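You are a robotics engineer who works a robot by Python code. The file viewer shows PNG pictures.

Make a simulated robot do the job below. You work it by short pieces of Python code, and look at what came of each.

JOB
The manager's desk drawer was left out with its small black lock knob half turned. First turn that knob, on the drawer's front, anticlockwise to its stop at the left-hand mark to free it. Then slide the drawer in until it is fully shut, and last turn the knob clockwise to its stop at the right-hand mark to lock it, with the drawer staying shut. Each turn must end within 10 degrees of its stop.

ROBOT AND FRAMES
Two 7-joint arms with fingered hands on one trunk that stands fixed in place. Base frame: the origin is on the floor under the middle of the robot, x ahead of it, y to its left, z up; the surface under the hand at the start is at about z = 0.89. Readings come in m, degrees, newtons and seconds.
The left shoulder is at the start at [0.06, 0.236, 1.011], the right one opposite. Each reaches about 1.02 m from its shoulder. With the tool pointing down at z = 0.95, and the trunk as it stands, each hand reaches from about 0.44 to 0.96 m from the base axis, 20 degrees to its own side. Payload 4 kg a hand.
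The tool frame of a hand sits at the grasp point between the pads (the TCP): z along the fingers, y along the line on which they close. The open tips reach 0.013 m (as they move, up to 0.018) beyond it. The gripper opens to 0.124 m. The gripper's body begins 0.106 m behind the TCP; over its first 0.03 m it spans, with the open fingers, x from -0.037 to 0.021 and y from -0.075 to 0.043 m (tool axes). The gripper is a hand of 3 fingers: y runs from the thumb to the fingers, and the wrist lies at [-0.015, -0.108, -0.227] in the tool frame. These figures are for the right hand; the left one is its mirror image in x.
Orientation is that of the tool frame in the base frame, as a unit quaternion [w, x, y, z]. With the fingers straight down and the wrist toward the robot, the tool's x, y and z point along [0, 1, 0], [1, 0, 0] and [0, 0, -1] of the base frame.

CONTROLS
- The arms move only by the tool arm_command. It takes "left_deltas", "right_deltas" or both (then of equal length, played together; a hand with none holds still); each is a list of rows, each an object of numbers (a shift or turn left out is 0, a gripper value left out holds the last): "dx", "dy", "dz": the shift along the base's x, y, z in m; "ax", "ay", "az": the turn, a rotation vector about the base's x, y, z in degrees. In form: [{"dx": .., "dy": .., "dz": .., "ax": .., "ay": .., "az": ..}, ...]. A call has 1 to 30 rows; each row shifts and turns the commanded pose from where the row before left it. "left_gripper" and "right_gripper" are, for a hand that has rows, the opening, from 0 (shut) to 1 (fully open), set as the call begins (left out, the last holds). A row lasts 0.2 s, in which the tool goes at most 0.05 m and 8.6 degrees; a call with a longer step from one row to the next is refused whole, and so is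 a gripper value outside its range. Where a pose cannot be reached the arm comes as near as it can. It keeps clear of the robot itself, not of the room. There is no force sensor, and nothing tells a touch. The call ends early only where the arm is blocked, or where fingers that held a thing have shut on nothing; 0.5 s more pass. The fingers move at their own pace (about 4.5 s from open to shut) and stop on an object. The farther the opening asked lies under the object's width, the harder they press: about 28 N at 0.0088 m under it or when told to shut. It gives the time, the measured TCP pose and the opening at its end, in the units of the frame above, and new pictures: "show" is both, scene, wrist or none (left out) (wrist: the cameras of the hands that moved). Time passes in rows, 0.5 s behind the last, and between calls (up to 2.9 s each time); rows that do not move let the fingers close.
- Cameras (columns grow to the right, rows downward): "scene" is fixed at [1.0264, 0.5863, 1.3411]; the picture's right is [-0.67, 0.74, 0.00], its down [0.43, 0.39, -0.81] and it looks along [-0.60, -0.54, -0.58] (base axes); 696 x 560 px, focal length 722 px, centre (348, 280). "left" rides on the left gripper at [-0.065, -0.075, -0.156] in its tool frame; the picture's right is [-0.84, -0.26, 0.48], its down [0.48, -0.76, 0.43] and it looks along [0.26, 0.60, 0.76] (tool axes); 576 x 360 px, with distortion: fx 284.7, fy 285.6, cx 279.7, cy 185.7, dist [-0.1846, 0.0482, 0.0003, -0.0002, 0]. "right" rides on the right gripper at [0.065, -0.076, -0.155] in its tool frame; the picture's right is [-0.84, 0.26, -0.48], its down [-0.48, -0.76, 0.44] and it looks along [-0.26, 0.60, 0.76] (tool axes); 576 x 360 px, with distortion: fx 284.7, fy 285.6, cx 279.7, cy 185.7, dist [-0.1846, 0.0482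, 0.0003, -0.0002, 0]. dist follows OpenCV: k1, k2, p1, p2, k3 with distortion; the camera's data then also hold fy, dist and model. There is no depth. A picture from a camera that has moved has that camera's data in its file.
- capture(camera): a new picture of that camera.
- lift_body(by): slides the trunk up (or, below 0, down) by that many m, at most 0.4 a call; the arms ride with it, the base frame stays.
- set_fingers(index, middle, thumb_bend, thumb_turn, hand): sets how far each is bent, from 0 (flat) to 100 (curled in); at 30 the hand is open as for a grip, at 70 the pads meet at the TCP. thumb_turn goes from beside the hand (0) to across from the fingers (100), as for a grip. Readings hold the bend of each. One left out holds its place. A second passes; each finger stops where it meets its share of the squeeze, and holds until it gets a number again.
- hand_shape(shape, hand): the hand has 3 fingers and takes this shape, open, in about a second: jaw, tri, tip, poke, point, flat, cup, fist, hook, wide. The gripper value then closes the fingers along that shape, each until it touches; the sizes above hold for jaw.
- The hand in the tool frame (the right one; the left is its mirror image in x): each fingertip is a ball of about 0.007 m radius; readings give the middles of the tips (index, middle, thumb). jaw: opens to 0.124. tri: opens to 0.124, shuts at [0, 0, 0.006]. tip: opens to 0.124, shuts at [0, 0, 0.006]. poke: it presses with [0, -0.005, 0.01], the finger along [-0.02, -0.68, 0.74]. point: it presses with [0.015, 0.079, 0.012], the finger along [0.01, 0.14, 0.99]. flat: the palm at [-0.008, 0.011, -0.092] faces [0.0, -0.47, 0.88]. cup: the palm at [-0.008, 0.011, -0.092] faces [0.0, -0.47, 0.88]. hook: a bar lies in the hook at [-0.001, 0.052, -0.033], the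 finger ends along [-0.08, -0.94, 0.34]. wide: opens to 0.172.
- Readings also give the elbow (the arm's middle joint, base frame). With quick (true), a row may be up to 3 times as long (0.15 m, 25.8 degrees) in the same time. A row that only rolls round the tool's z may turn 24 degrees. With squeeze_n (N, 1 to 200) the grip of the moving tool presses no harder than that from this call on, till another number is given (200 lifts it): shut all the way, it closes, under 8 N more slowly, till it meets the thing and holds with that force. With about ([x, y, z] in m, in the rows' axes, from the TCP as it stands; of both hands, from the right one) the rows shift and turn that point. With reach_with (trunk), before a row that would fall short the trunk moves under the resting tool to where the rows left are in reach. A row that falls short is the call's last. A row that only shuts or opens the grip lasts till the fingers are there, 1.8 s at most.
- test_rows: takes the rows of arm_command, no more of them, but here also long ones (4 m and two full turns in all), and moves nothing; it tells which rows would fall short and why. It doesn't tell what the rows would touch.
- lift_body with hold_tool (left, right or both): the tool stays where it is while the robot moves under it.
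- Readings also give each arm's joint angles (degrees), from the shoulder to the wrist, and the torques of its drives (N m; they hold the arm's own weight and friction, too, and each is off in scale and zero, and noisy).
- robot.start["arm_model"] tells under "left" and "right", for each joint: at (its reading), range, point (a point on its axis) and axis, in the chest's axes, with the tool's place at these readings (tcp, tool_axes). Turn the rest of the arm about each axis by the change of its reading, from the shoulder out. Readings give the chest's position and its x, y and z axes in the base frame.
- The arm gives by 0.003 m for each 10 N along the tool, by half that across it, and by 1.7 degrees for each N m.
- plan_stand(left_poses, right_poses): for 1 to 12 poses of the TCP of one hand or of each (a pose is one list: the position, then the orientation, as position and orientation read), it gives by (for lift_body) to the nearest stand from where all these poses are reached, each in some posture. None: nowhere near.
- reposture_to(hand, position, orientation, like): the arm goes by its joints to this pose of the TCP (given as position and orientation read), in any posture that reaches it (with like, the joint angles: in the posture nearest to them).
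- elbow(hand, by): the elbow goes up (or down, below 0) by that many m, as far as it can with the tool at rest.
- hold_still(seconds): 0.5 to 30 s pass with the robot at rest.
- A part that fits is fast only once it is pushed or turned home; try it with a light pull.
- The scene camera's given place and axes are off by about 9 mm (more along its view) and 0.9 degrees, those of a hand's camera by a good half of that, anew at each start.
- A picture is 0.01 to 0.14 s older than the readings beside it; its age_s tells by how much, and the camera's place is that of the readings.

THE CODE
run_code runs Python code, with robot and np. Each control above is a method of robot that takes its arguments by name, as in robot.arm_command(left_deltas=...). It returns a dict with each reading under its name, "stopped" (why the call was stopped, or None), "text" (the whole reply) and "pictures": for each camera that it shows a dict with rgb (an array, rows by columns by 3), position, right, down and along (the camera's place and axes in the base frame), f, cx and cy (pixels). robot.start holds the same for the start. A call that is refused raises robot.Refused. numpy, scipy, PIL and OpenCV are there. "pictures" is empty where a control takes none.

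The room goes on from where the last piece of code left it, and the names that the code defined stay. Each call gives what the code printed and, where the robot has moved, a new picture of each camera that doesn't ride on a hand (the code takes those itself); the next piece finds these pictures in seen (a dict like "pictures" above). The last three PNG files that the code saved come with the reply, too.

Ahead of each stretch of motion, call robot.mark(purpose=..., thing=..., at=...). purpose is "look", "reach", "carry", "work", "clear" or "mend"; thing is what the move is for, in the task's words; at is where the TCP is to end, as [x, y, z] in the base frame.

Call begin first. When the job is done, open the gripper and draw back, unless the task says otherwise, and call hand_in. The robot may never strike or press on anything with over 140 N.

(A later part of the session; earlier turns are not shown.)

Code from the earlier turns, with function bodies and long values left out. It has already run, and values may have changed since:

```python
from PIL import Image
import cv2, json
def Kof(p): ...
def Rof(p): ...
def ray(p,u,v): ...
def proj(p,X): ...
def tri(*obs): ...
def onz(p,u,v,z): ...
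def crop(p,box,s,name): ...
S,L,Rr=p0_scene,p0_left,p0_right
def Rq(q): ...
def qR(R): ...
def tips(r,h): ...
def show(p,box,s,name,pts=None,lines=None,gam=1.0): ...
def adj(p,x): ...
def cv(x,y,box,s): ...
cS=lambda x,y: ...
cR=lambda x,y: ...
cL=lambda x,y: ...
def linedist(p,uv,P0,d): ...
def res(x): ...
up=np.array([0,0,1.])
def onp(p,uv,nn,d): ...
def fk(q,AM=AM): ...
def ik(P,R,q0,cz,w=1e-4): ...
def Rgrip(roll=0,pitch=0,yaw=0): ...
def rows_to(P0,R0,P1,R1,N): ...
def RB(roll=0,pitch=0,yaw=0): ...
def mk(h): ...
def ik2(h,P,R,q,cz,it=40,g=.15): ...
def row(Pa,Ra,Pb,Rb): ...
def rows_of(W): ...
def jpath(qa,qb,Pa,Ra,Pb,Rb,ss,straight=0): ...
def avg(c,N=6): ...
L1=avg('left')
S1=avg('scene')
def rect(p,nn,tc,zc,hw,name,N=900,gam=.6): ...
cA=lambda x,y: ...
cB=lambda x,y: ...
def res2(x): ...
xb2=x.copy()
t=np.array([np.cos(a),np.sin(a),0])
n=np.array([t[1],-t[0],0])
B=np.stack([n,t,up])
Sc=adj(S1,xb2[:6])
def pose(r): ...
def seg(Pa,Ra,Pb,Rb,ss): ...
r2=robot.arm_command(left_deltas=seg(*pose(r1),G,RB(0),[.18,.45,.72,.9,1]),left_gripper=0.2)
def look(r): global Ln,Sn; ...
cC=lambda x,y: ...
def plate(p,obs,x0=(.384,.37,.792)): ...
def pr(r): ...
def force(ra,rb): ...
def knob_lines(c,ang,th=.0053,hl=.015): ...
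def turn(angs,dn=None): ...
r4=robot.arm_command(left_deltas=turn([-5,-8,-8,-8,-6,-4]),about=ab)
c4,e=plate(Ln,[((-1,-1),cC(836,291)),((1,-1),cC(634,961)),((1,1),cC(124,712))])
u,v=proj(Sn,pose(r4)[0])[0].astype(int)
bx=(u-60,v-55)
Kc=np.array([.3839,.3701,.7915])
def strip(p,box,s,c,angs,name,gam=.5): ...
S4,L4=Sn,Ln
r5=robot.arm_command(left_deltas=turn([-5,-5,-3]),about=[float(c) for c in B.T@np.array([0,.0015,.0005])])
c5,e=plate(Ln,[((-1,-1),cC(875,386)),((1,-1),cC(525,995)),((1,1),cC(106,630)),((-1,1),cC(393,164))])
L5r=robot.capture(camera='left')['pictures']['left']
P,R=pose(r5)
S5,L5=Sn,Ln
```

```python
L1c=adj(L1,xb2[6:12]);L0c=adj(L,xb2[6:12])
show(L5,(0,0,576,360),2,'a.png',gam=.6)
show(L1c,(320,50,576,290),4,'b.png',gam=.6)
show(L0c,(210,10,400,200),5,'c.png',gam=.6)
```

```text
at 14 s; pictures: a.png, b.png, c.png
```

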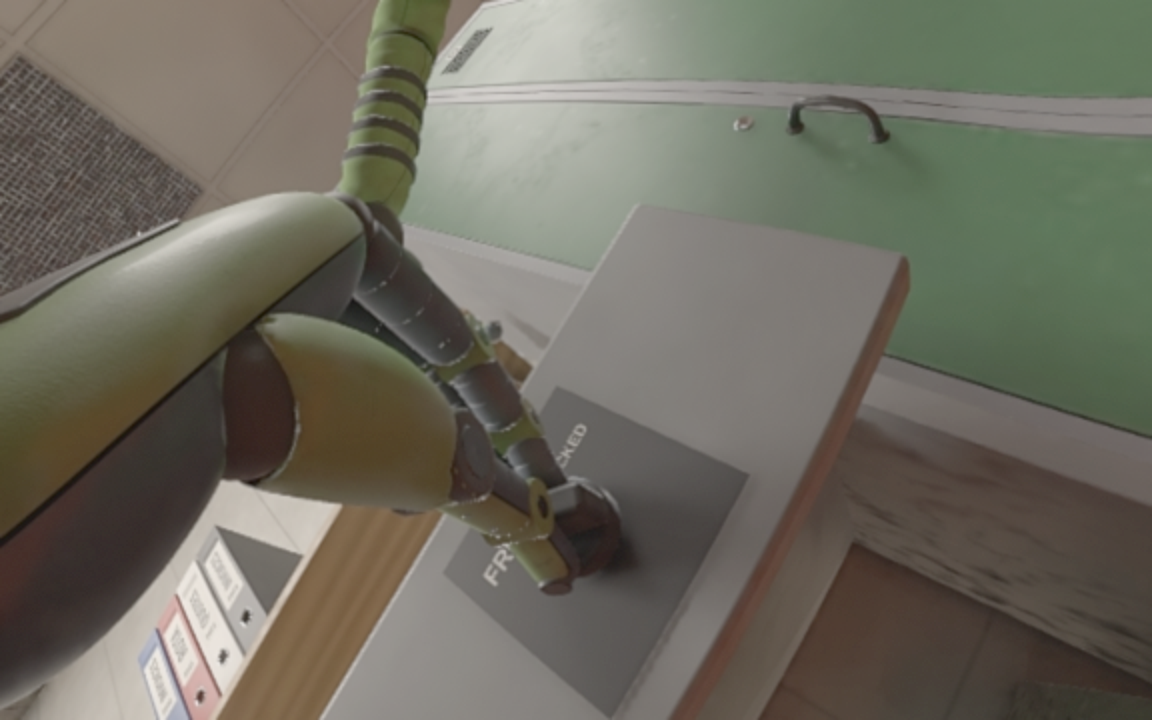

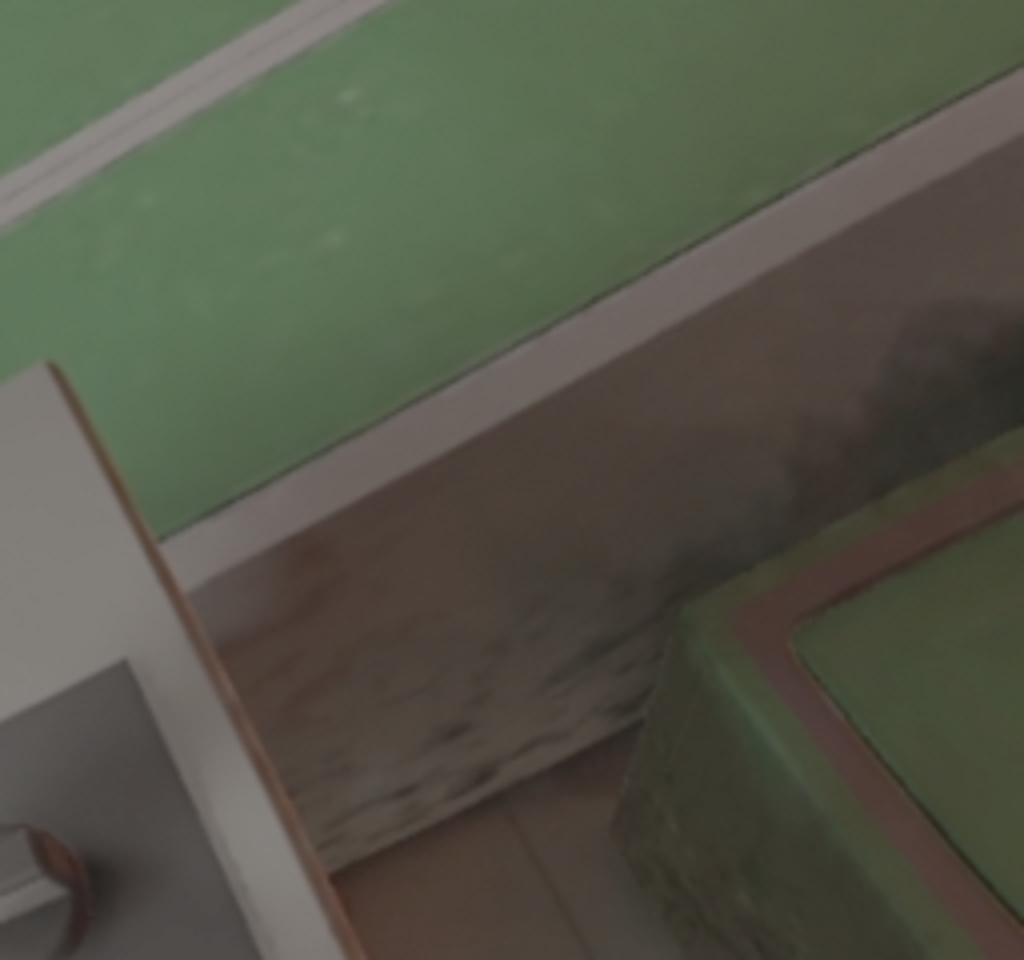

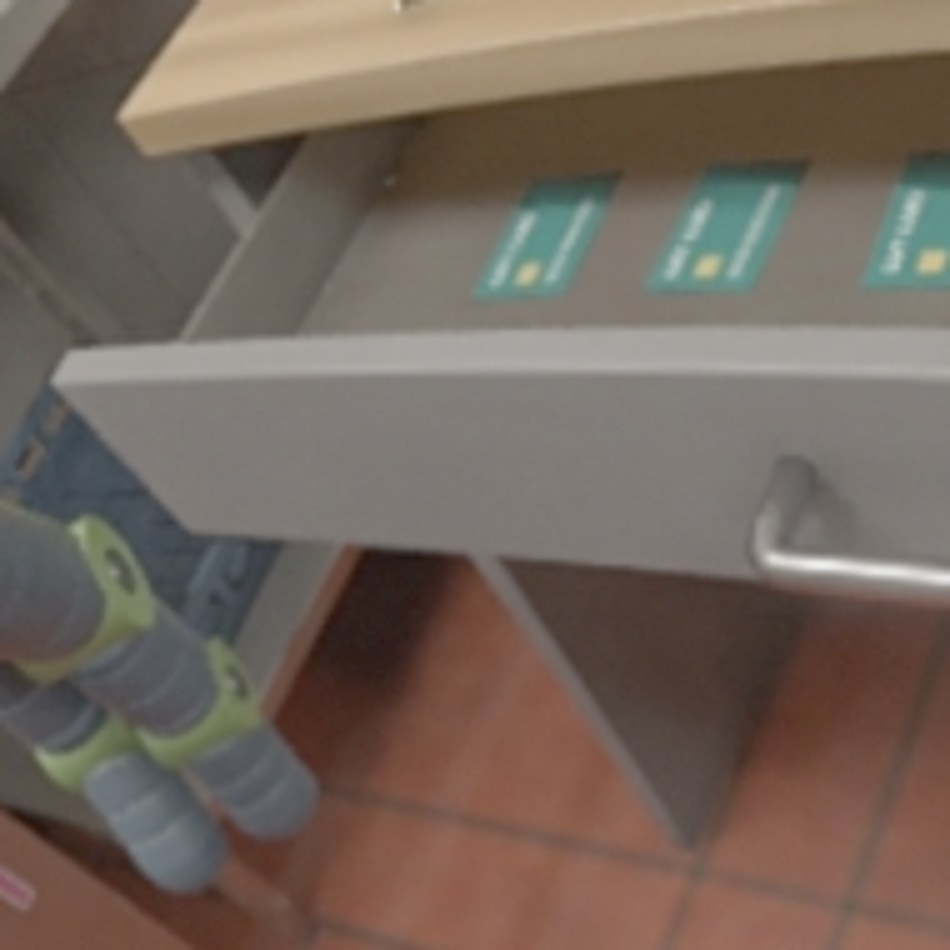

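```python
def vline(obs):
    A=[];b=[]
    for p,uv in obs:
        o,d=ray(p,*uv);o=B@o;d=B@d;m=np.array([-d[1],d[0]]);m/=np.linalg.norm(m);A.append(m);b.append(m@o[:2])
    s=np.linalg.lstsq(np.array(A),np.array(b),rcond=None)[0];return s,np.array(A)@s-b
c1=lambda x,y:cv(x,y,(320,50),4); c2=lambda x,y:cv(x,y,(0,0),2); c0=lambda x,y:cv(x,y,(210,10),5)
print('inner',vline([(L1c,c1(187,594)),(L1c,c1(1020,131)),(L5,c2(868,403)),(L5,c2(1150,506))]))
print('outer',vline([(L1c,c1(162,543)),(L1c,c1(1020,68)),(L5,c2(888,358)),(L5,c2(1150,439))]))
for nn in(.55,.56,.57,.58):
    print(nn,B@onp(L1c,c1(187,594),n,nn),B@onp(L1c,c1(162,543),n,nn),B@onp(L5,c2(868,403),n,nn),B@onp(L0c,c0(213,153),n,nn),B@onp(L0c,c0(186,155),n,nn))
print(B@onp(L0c,c0(118,118),n,.5396),B@onp(Sc,cS(433,50),up,.8882),B@onp(L0c,c0(52,382),n,.3848),B@onp(L5,c2(903,254),n,.3838))
print(robot.test_rows(left_deltas=turn([0,115,0],[.19,0,-.1]))['text'])
```

```text
inner (array([0.5606, 0.2233]), array([-0.0009,  0.0009,  0.0008, -0.0007]))
outer (array([0.6374, 0.1519]), array([ 0.    , -0.    , -0.0003,  0.0003]))
0.55 [0.55   0.2301 0.7324] [0.55   0.204  0.7317] [0.55   0.2266 0.7589] [0.55   1.1672 0.8488] [0.55   1.1865 0.8506]
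0.56 [0.56   0.2247 0.7326] [0.56   0.1981 0.7319] [0.56   0.2228 0.7609] [0.56   1.1792 0.8417] [0.56   1.199  0.8435]
0.57 [0.57   0.2194 0.7328] [0.57   0.1921 0.7321] [0.57   0.2189 0.7629] [0.57   1.1912 0.8346] [0.57   1.2114 0.8364]
0.58 [0.58   0.2141 0.733 ] [0.58   0.1861 0.7323] [0.58   0.2151 0.7649] [0.58   1.2032 0.8275] [0.58   1.2238 0.8294]
[0.5396 1.201  0.8886] [0.5407 0.2022 0.8882] [0.3848 1.1686 0.8538] [0.3838 0.2331 0.7342]
every row is in reach
left fingertips at the last pose, as now bent (base frame): [[0.578, -0.061, 0.787], [0.571, -0.069, 0.79], [0.584, -0.06, 0.811]]
at 14 s; pictures: scene
```

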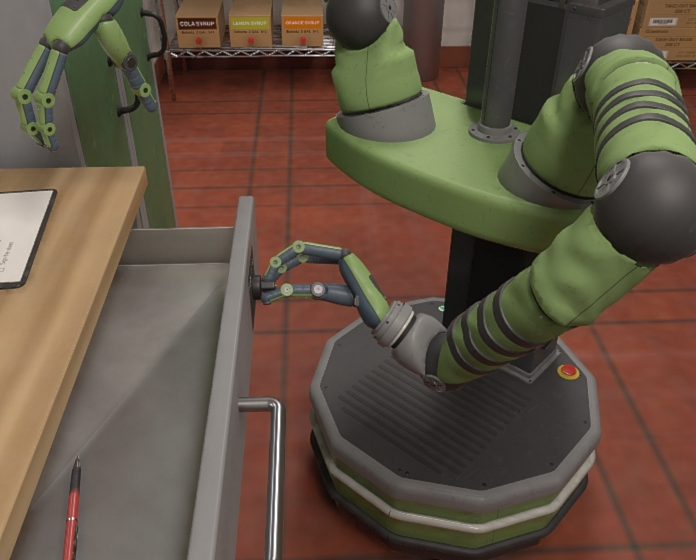

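```python
def face_n(p,tt=(.45,.55)):
    # depth of the drawer front's back top edge in the scene picture
    ns=np.arange(.39,.56,.0002);prof=[]
    g=p['rgb'].astype(np.float32).mean(2)
    for tv in np.linspace(*tt,30):
        uv=proj(p,np.stack([ns,np.full_like(ns,tv),np.full_like(ns,.8529)],1)@B).astype(np.float32)
        prof.append(cv2.remap(g,uv[None,:,0],uv[None,:,1],cv2.INTER_LINEAR)[0])
    pf=np.mean(prof,0);d=pf[10:]-pf[:-10];return ns[5+np.argmin(d[:300])]
f0=face_n(S5)
robot.mark(purpose='work',thing='drawer',at=[float(c) for c in pose(r5)[0]+.167*n])
r6=robot.arm_command(left_deltas=turn([0,0],[.004,.008]),show='scene')
f1=face_n(adj(r6['pictures']['scene'],xb2[:6]));print(f0,f1);pr(r6);print(force(r5,r6))
rl=r6
if r6['stopped'] is None and f1-f0>.007:
    r7=robot.arm_command(left_deltas=turn([0]*10,[.007,.013,.017,.017,.017,.017,.016,.013,.009,.005]))
    pr(r7);rl=r7
look(rl)
```

```text
0.40599999999999825 0.4163999999999971
stopped None clock 14.7 ntz [0.3683 0.3686 0.7922] rot ntz [-52.3274  -0.0386  -0.2405]
  left_gripper_width 0.0108
  left_bend [70.0, 69.0, 63.0, 100.0]
  left_fingertips [[-0.0087, 0.0064, 0.0041], [0.0107, 0.009, 0.0054], [0.0052, -0.0175, 0.0079]]
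  left_joint angles [26.5, 72.9, 12.9, 118.5, 85.6, 86.4, 119.1]
  left_joint torques [-8.4, -17.51, 13.89, 2.39, -0.92, 3.05, 0.16]
  left_elbow [0.4122, 0.4184, 1.0318]
  chest position [0.0038, 0.0012, 1.0108]
(array([ 7.2893, -1.9979,  0.5009]), array([ 0.68, -0.77,  0.7 ,  0.49, -0.03, -0.23,  0.05]))
stopped None clock 17.3 ntz [0.4998 0.3691 0.7936] rot ntz [-51.8513   0.045   -0.2211]
  left_gripper_width 0.0112
  left_bend [70.0, 69.0, 63.0, 100.0]
  left_fingertips [[-0.0087, 0.0064, 0.0041], [0.0118, 0.0087, 0.0046], [0.0029, -0.018, 0.0083]]
  left_joint angles [16.9, 79.4, 19.4, 101.5, 94.3, 80.5, 127.1]
  left_joint torques [-9.97, -17.77, 15.61, 1.28, -1.25, 3.13, 0.49]
  left_elbow [0.444, 0.3463, 1.0141]
  chest position [0.0029, -0.0003, 1.0129]
at 17 s; pictures: scene, a.png, b.png
```

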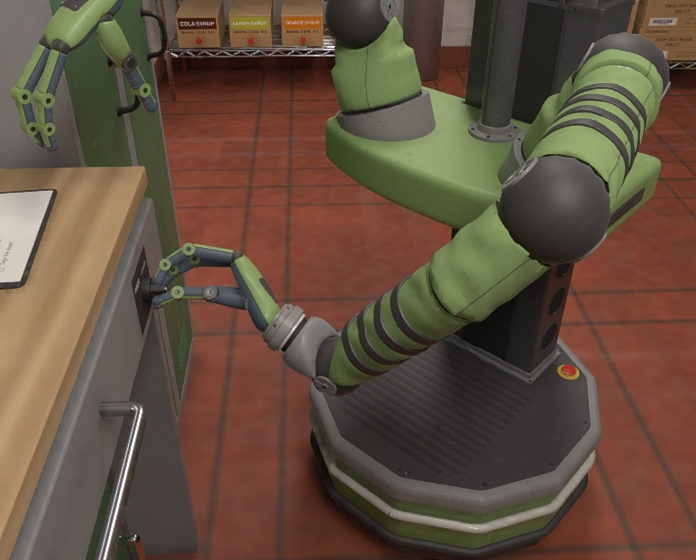

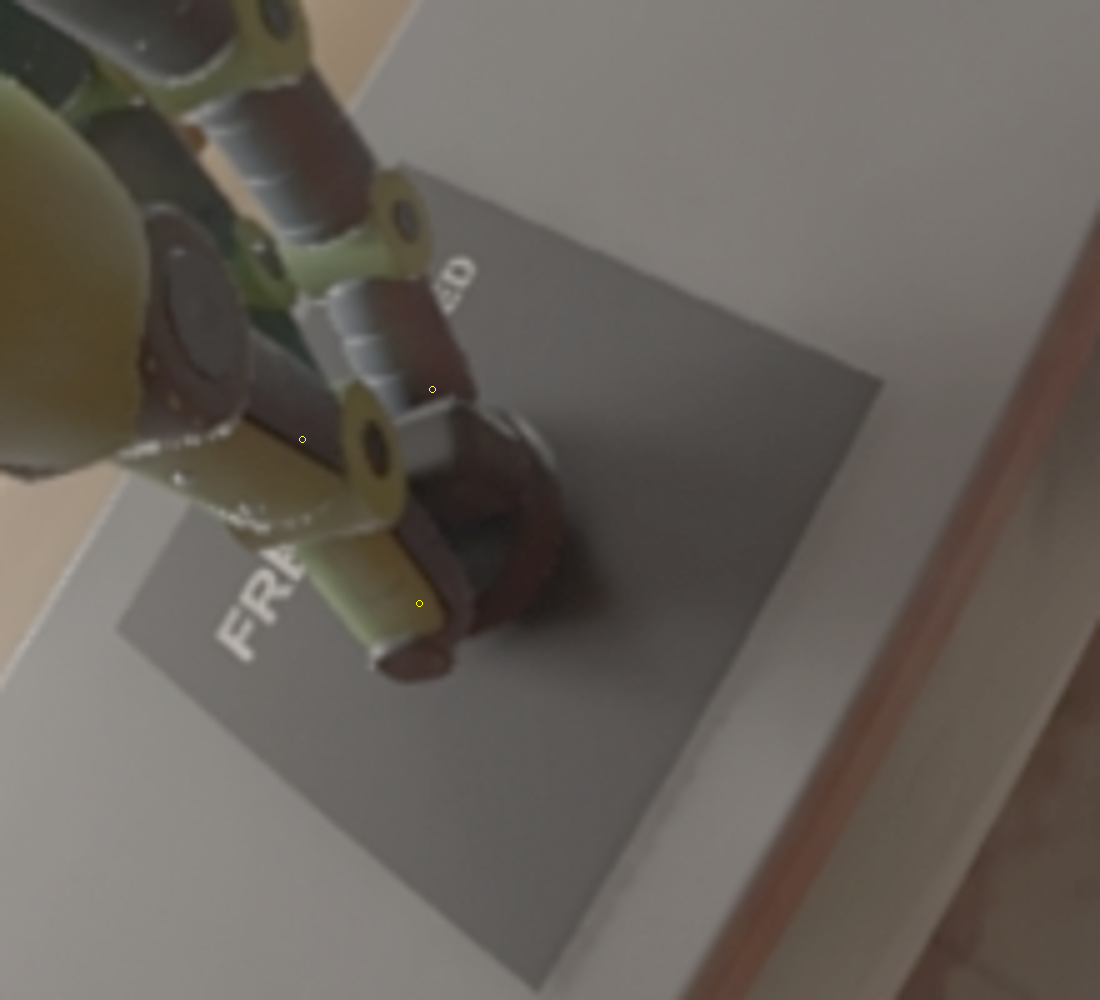

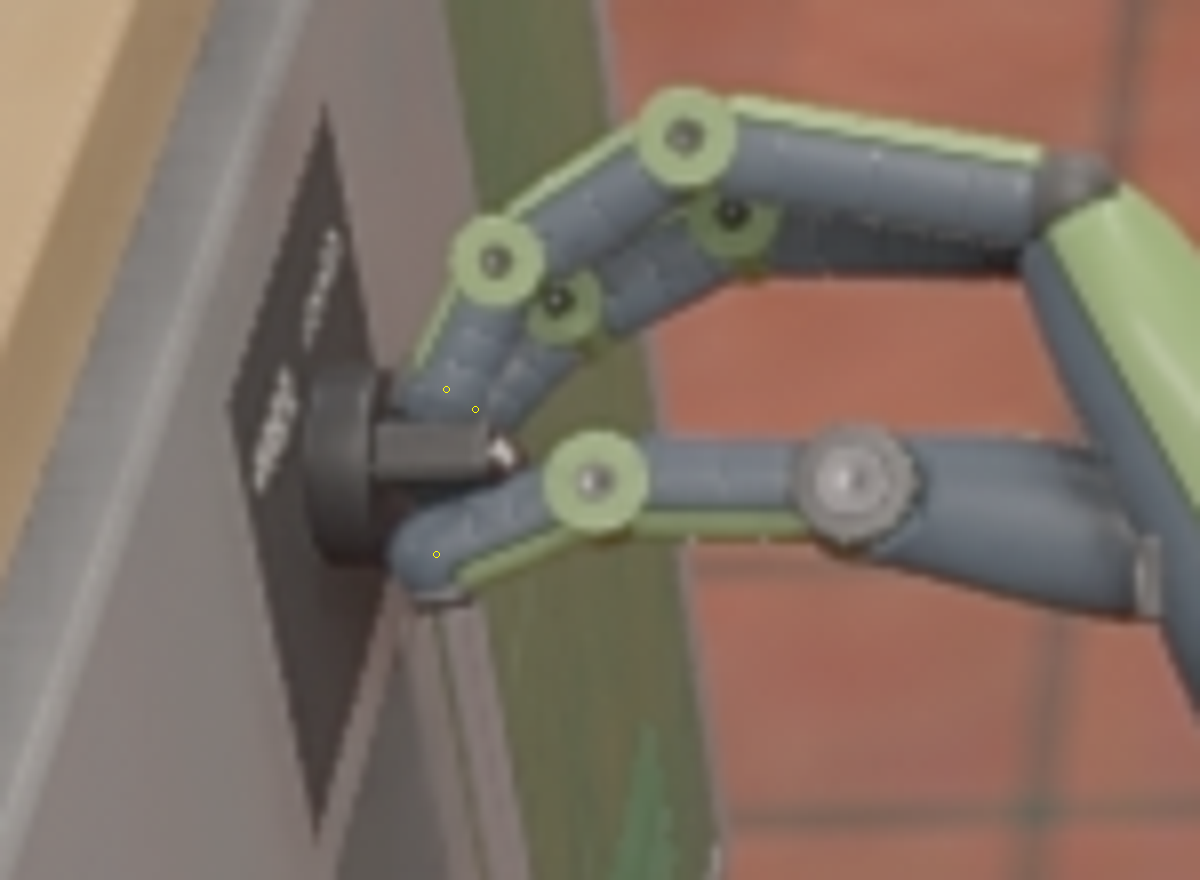

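```python
S7,L7=Sn,Ln
c7,e=plate(Ln,[((-1,-1),cC(885,381)),((1,-1),cC(538,992)),((1,1),cC(116,627))],(.52,.37,.79));print(c7,e)
show(L7,(200,60,576,360),3,'a.png',gam=.6)
show(S7,(90,150,230,560),3,'b.png',gam=.7)
show(S7,(110,160,190,350),6,'c.png',gam=.7)
```

```text
[0.526  0.3722 0.7923] [-0.3 -0.4  0.3 -0.1 -0.1  0.6]
at 17 s; pictures: a.png, b.png, c.png
```

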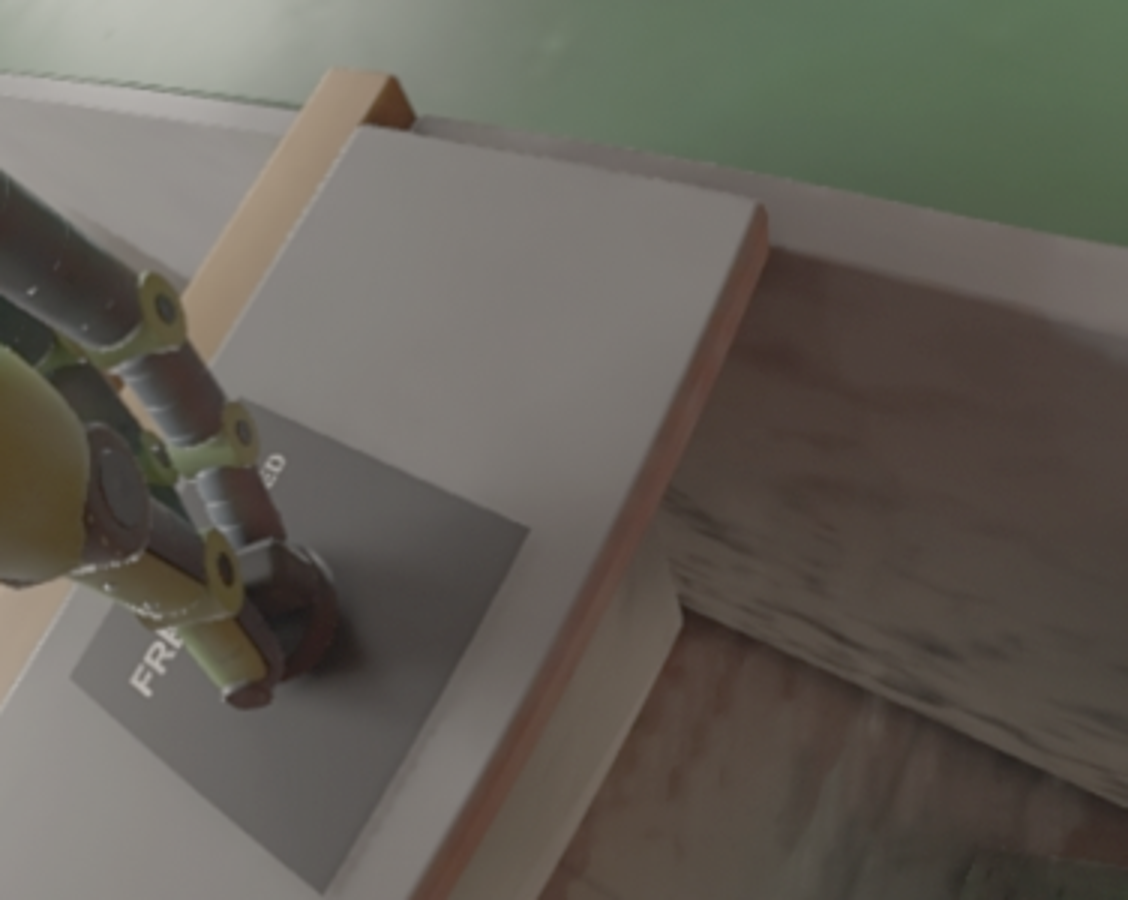

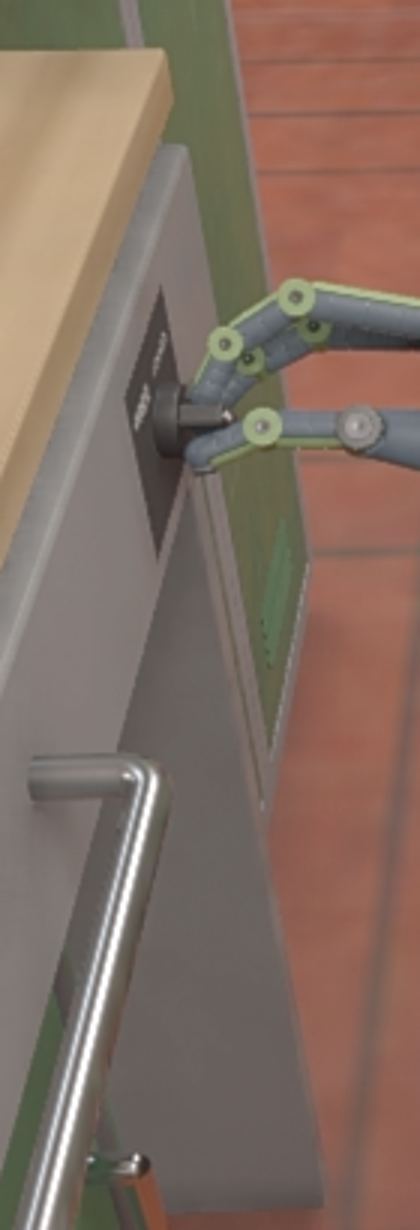

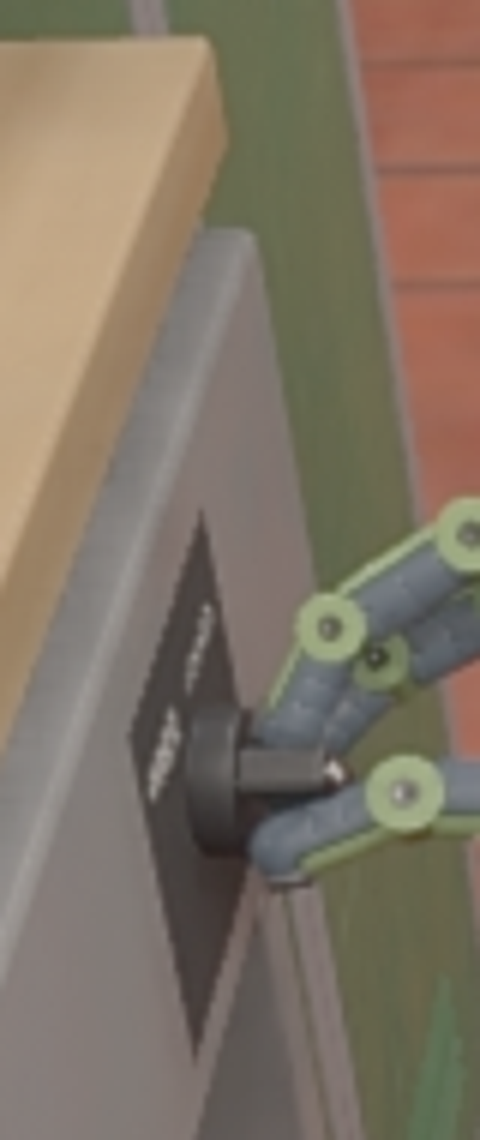

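```python
c7f=lambda x,y:cv(x,y,(200,60),3); s7=lambda x,y:cv(x,y,(90,150),3); s76=lambda x,y:cv(x,y,(110,160),6)
print('inner',vline([(L1c,c1(187,594)),(L5,c2(868,403)),(L7,c7f(775,247)),(L7,c7f(1125,340)),(S7,s76(259,925)),(S7,s76(304,1135))]))
print('outer',vline([(L1c,c1(162,543)),(L5,c2(888,358)),(L7,c7f(415,115)),(L7,c7f(790,178)),(L7,c7f(1125,246))]))
print('desk corner',vline([(L7,c7f(333,68)),(L7,c7f(390,73)),(S7,s76(210,37)),(S7,s76(229,145))]))
print('drawer corner',vline([(L7,c7f(360,127)),(L7,c7f(760,200)),(S7,s76(256,232)),(S7,s76(320,590))]))
print(B@onp(S7,s76(129,737),t,.414),B@onp(S7,s76(202,508),t,.326),B@onp(S7,s76(195,1060),t,.414))
```

```text
inner (array([0.5601, 0.2248]), array([ 0.0001,  0.0019, -0.0003, -0.0021, -0.0005,  0.0011]))
outer (array([0.6059, 0.1684]), array([-0.0019,  0.0011, -0.0002,  0.0008,  0.0004]))
desk corner (array([0.5394, 0.2028]), array([-0.0002,  0.0002, -0.0001,  0.0001]))
drawer corner (array([0.528 , 0.2343]), array([-0.0002,  0.0002, -0.0005,  0.0005]))
[0.5276 0.414  0.8343] [0.5282 0.326  0.8343] [0.5274 0.414  0.7478]
at 17 s; pictures: none, as the robot has not moved
```

```python
def plate_n(p,g0):
    g=p['rgb'].astype(np.float32).mean(2);ns=np.arange(g0-.012,g0+.012,.0001);prof=[]
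    for zv in np.linspace(.755,.785,30):
        uv=proj(p,np.stack([ns,np.full_like(ns,.414),np.full_like(ns,zv)],1)@B).astype(np.float32)
        prof.append(cv2.remap(g,uv[None,:,0],uv[None,:,1],cv2.INTER_LINEAR)[0])
    pf=np.mean(prof,0);d=pf[20:]-pf[:-20];return round(float(ns[10+np.argmax(d)]),4)
print(plate_n(S7,.528))
r8=robot.arm_command(left_deltas=turn([0]*4,[.004,.006,.004,.003]))
pr(r8);print(force(r7,r8));look(r8);S8,L8=Sn,Ln
print(plate_n(S8,.542))
```

```text
0.5276
stopped None clock 18.7 ntz [0.5087 0.3682 0.7926] rot ntz [-52.1071   0.1355  -0.2857]
  left_gripper_width 0.0128
  left_bend [71.0, 69.0, 63.0, 100.0]
  left_fingertips [[-0.0058, 0.006, 0.0031], [0.0101, 0.0092, 0.0059], [0.0044, -0.0174, 0.0086]]
  left_joint angles [16.3, 80.1, 19.7, 99.8, 94.5, 80.0, 128.1]
  left_joint torques [-11.13, -20.16, 19.71, -3.52, 2.12, 1.31, -0.06]
  left_elbow [0.4476, 0.3394, 1.0082]
  chest position [0.0007, 0.0006, 1.0121]
(array([23.5793,  4.538 , -2.2548]), array([ 0.72, -0.53,  0.99,  1.71,  0.16, -0.22, -0.17]))
0.5342
at 19 s; pictures: scene, a.png, b.png
```

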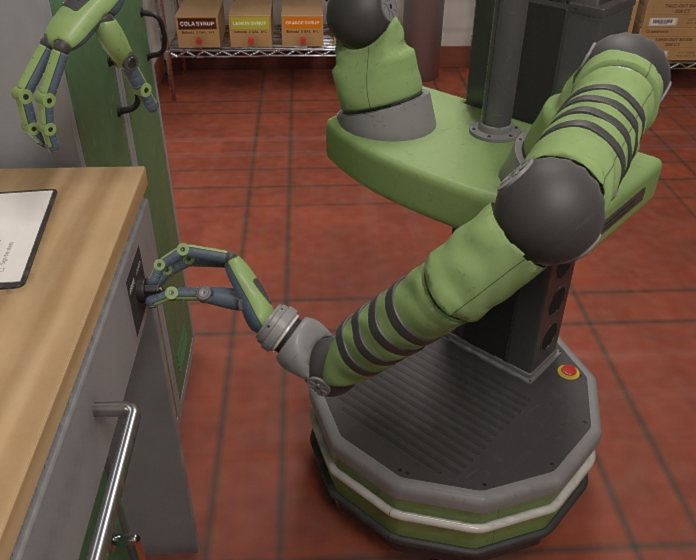

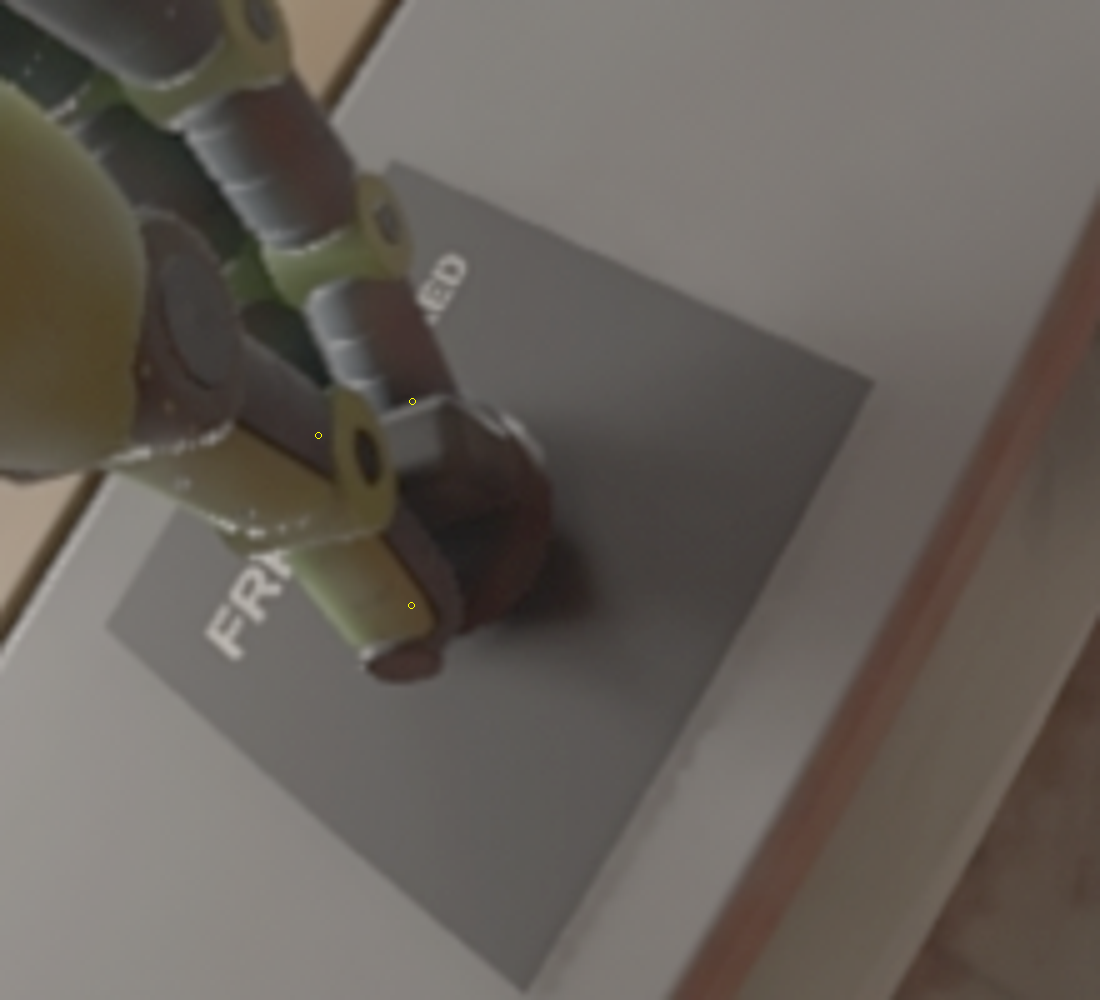

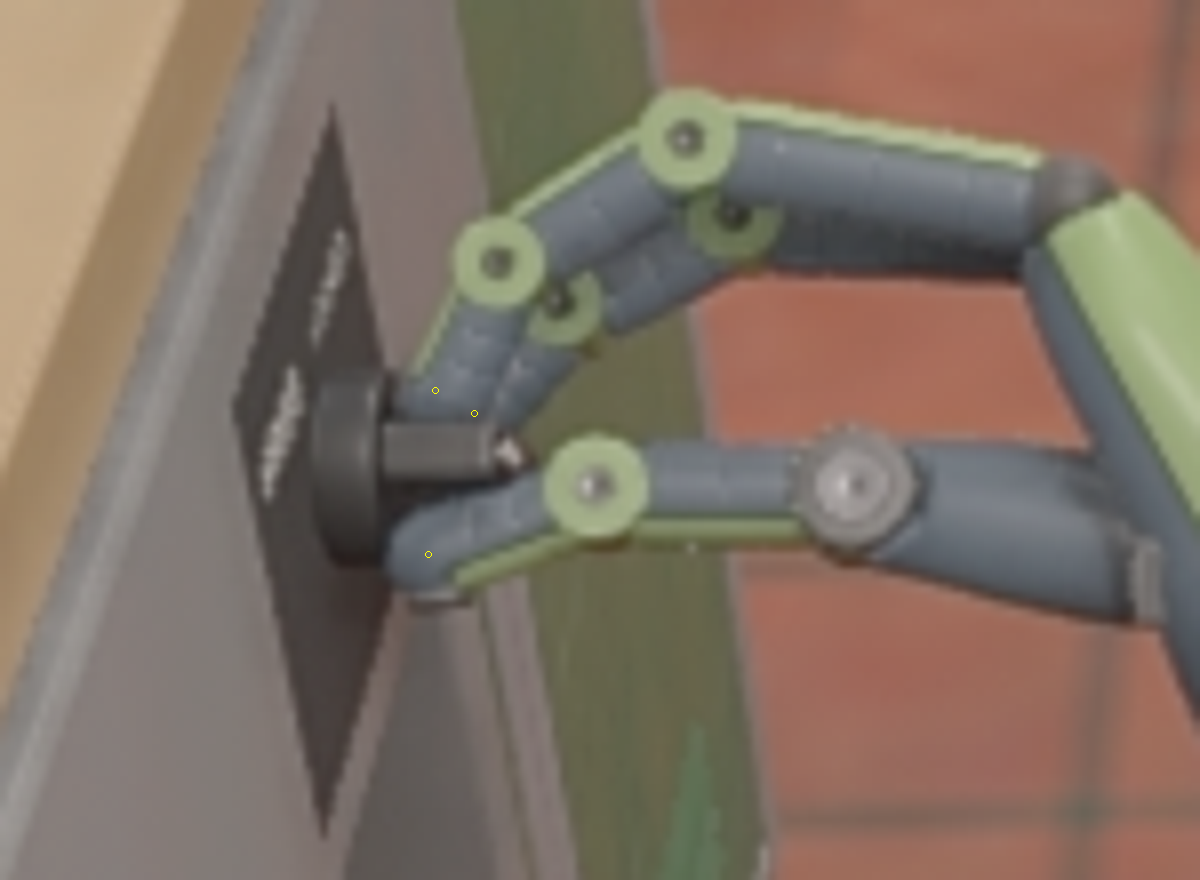

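```python
print(B@onp(L7,c7f(415,115),t,.2028),B@onp(L7,c7f(390,73),t,.2028),B@onp(L7,c7f(333,68),t,.2028))
for uv in [(790,178),(1125,246)]: print(B@onp(L7,c7f(*uv),t,.2028))
for nn in (.55,.555,.56): print(nn,B@onp(S7,s76(259,925),n,nn),B@onp(S7,s76(304,1135),n,nn),B@onp(L7,c7f(775,247),n,nn),B@onp(S7,s7(322,1205),n,nn))
L8=adj(avg('left',16),xb2[6:12]);S8=adj(avg('scene',16),xb2[:6])
show(L8,(280,60,500,230),6,'a.png',gam=.55)
show(L8,(0,0,576,360),2,'b.png',gam=.55)
show(S8,(110,160,200,380),6,'c.png',gam=.7)
```

```text
[0.5604 0.2028 0.8618] [0.5391 0.2028 0.8634] [0.5397 0.2028 0.8886]
[0.559  0.2028 0.7346]
[0.5596 0.2028 0.6564]
0.55 [0.55   0.2632 0.6681] [0.55   0.2574 0.5924] [0.55   0.2317 0.7298] [0.55   0.2627 0.0569]
0.555 [0.555  0.245  0.6542] [0.555  0.2392 0.5769] [0.555  0.2284 0.7308] [0.555  0.2446 0.0305]
0.56 [0.56   0.2269 0.6402] [0.56   0.221  0.5614] [0.56   0.2252 0.7318] [0.56   0.2265 0.0042]
at 19 s; pictures: a.png, b.png, c.png
```

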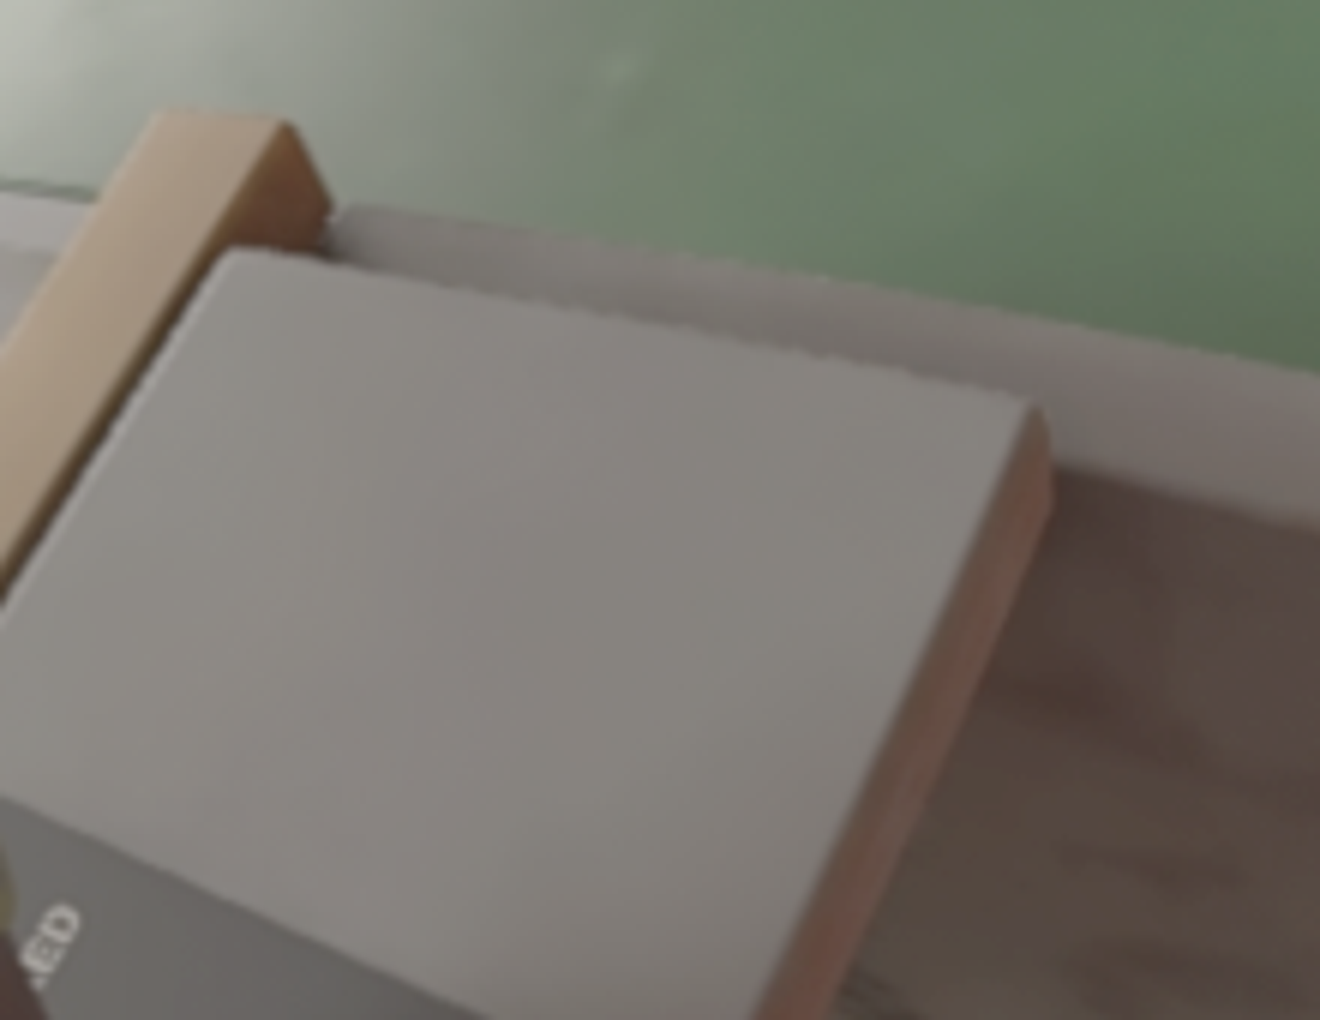

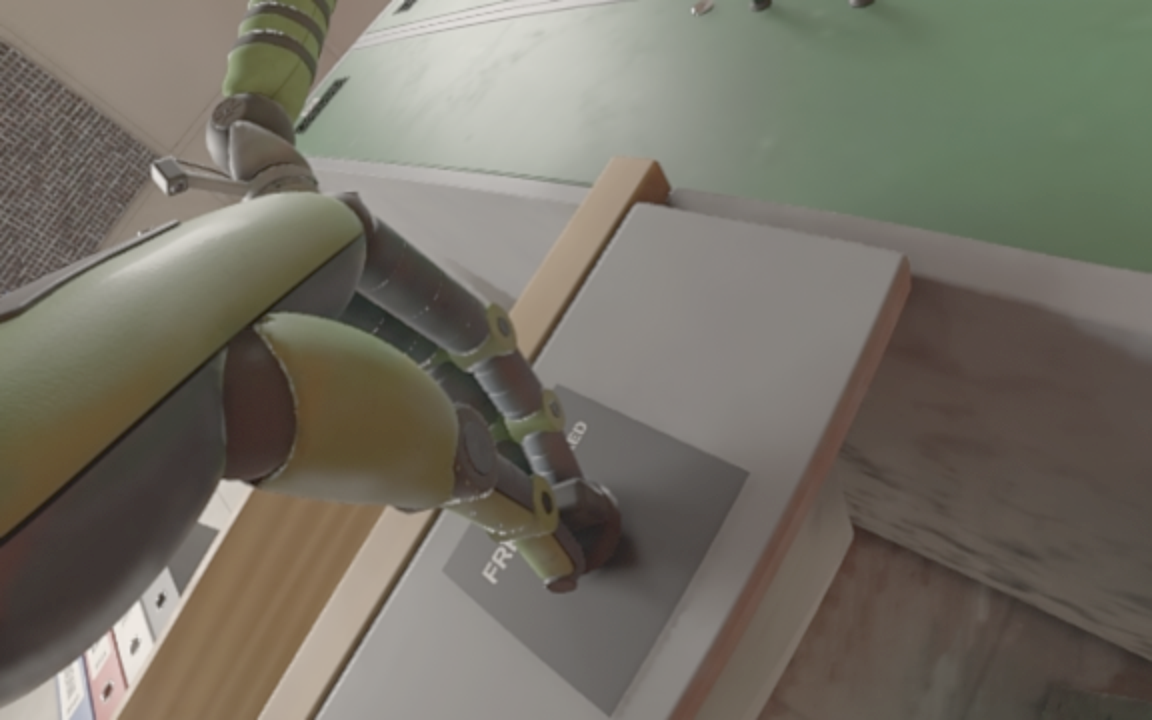

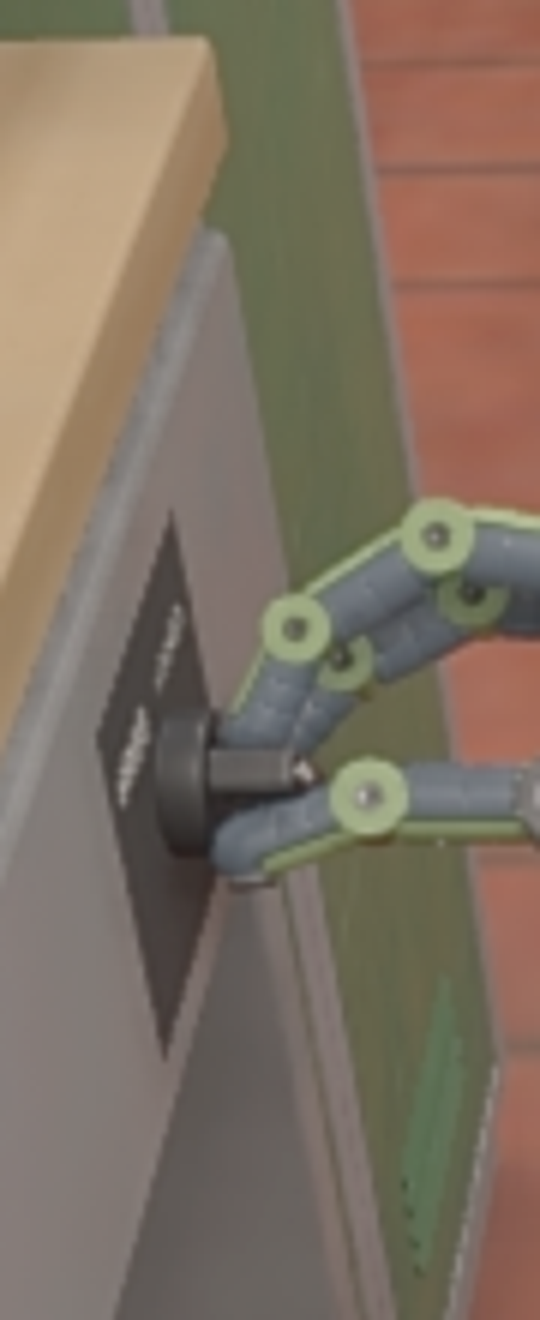

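```python
def plate_sub(p):
    g=p['rgb'].astype(np.float32).mean(2);ns=np.arange(.527,.545,.0001);prof=[]
    for zv in np.linspace(.755,.825,120):
        uv=proj(p,np.stack([ns,np.full_like(ns,.414),np.full_like(ns,zv)],1)@B).astype(np.float32)
        prof.append(cv2.remap(g,uv[None,:,0],uv[None,:,1],cv2.INTER_LINEAR)[0])
    pf=np.mean(prof,0);d=np.clip(np.diff(pf),0,None);k=np.argmax(np.convolve(d,np.ones(15),'same'));s=slice(max(k-20,0),k+21)
    return round(float((d[s]*ns[:-1][s]).sum()/d[s].sum()),5)
print(plate_sub(S8))
r9=robot.arm_command(left_deltas=turn([0]*2,[.003,.002]))
pr(r9);print(force(r7,r9));look(r9);S9,L9=Sn,Ln
print(plate_n(S9,.542),plate_sub(S9))
```

```text
0.53425
stopped None clock 19.3 ntz [0.5093 0.3682 0.7923] rot ntz [-52.3607   0.0389  -0.4277]
  left_gripper_width 0.0133
  left_bend [71.0, 69.0, 63.0, 100.0]
  left_fingertips [[-0.0058, 0.006, 0.0031], [0.0101, 0.0092, 0.0059], [0.0055, -0.017, 0.0083]]
  left_joint angles [16.3, 80.5, 19.8, 99.5, 94.6, 80.1, 128.1]
  left_joint torques [-12.01, -19.74, 21.01, -5.55, 3.51, -0.28, -0.15]
  left_elbow [0.445, 0.338, 1.0066]
  chest position [0.0002, 0.001, 1.0122]
(array([35.6152,  5.2348, -5.7069]), array([ 1.24, -0.71,  1.61,  2.22,  0.16, -0.35, -0.19]))
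0.5342 0.53425
at 19 s; pictures: scene, a.png, b.png
```

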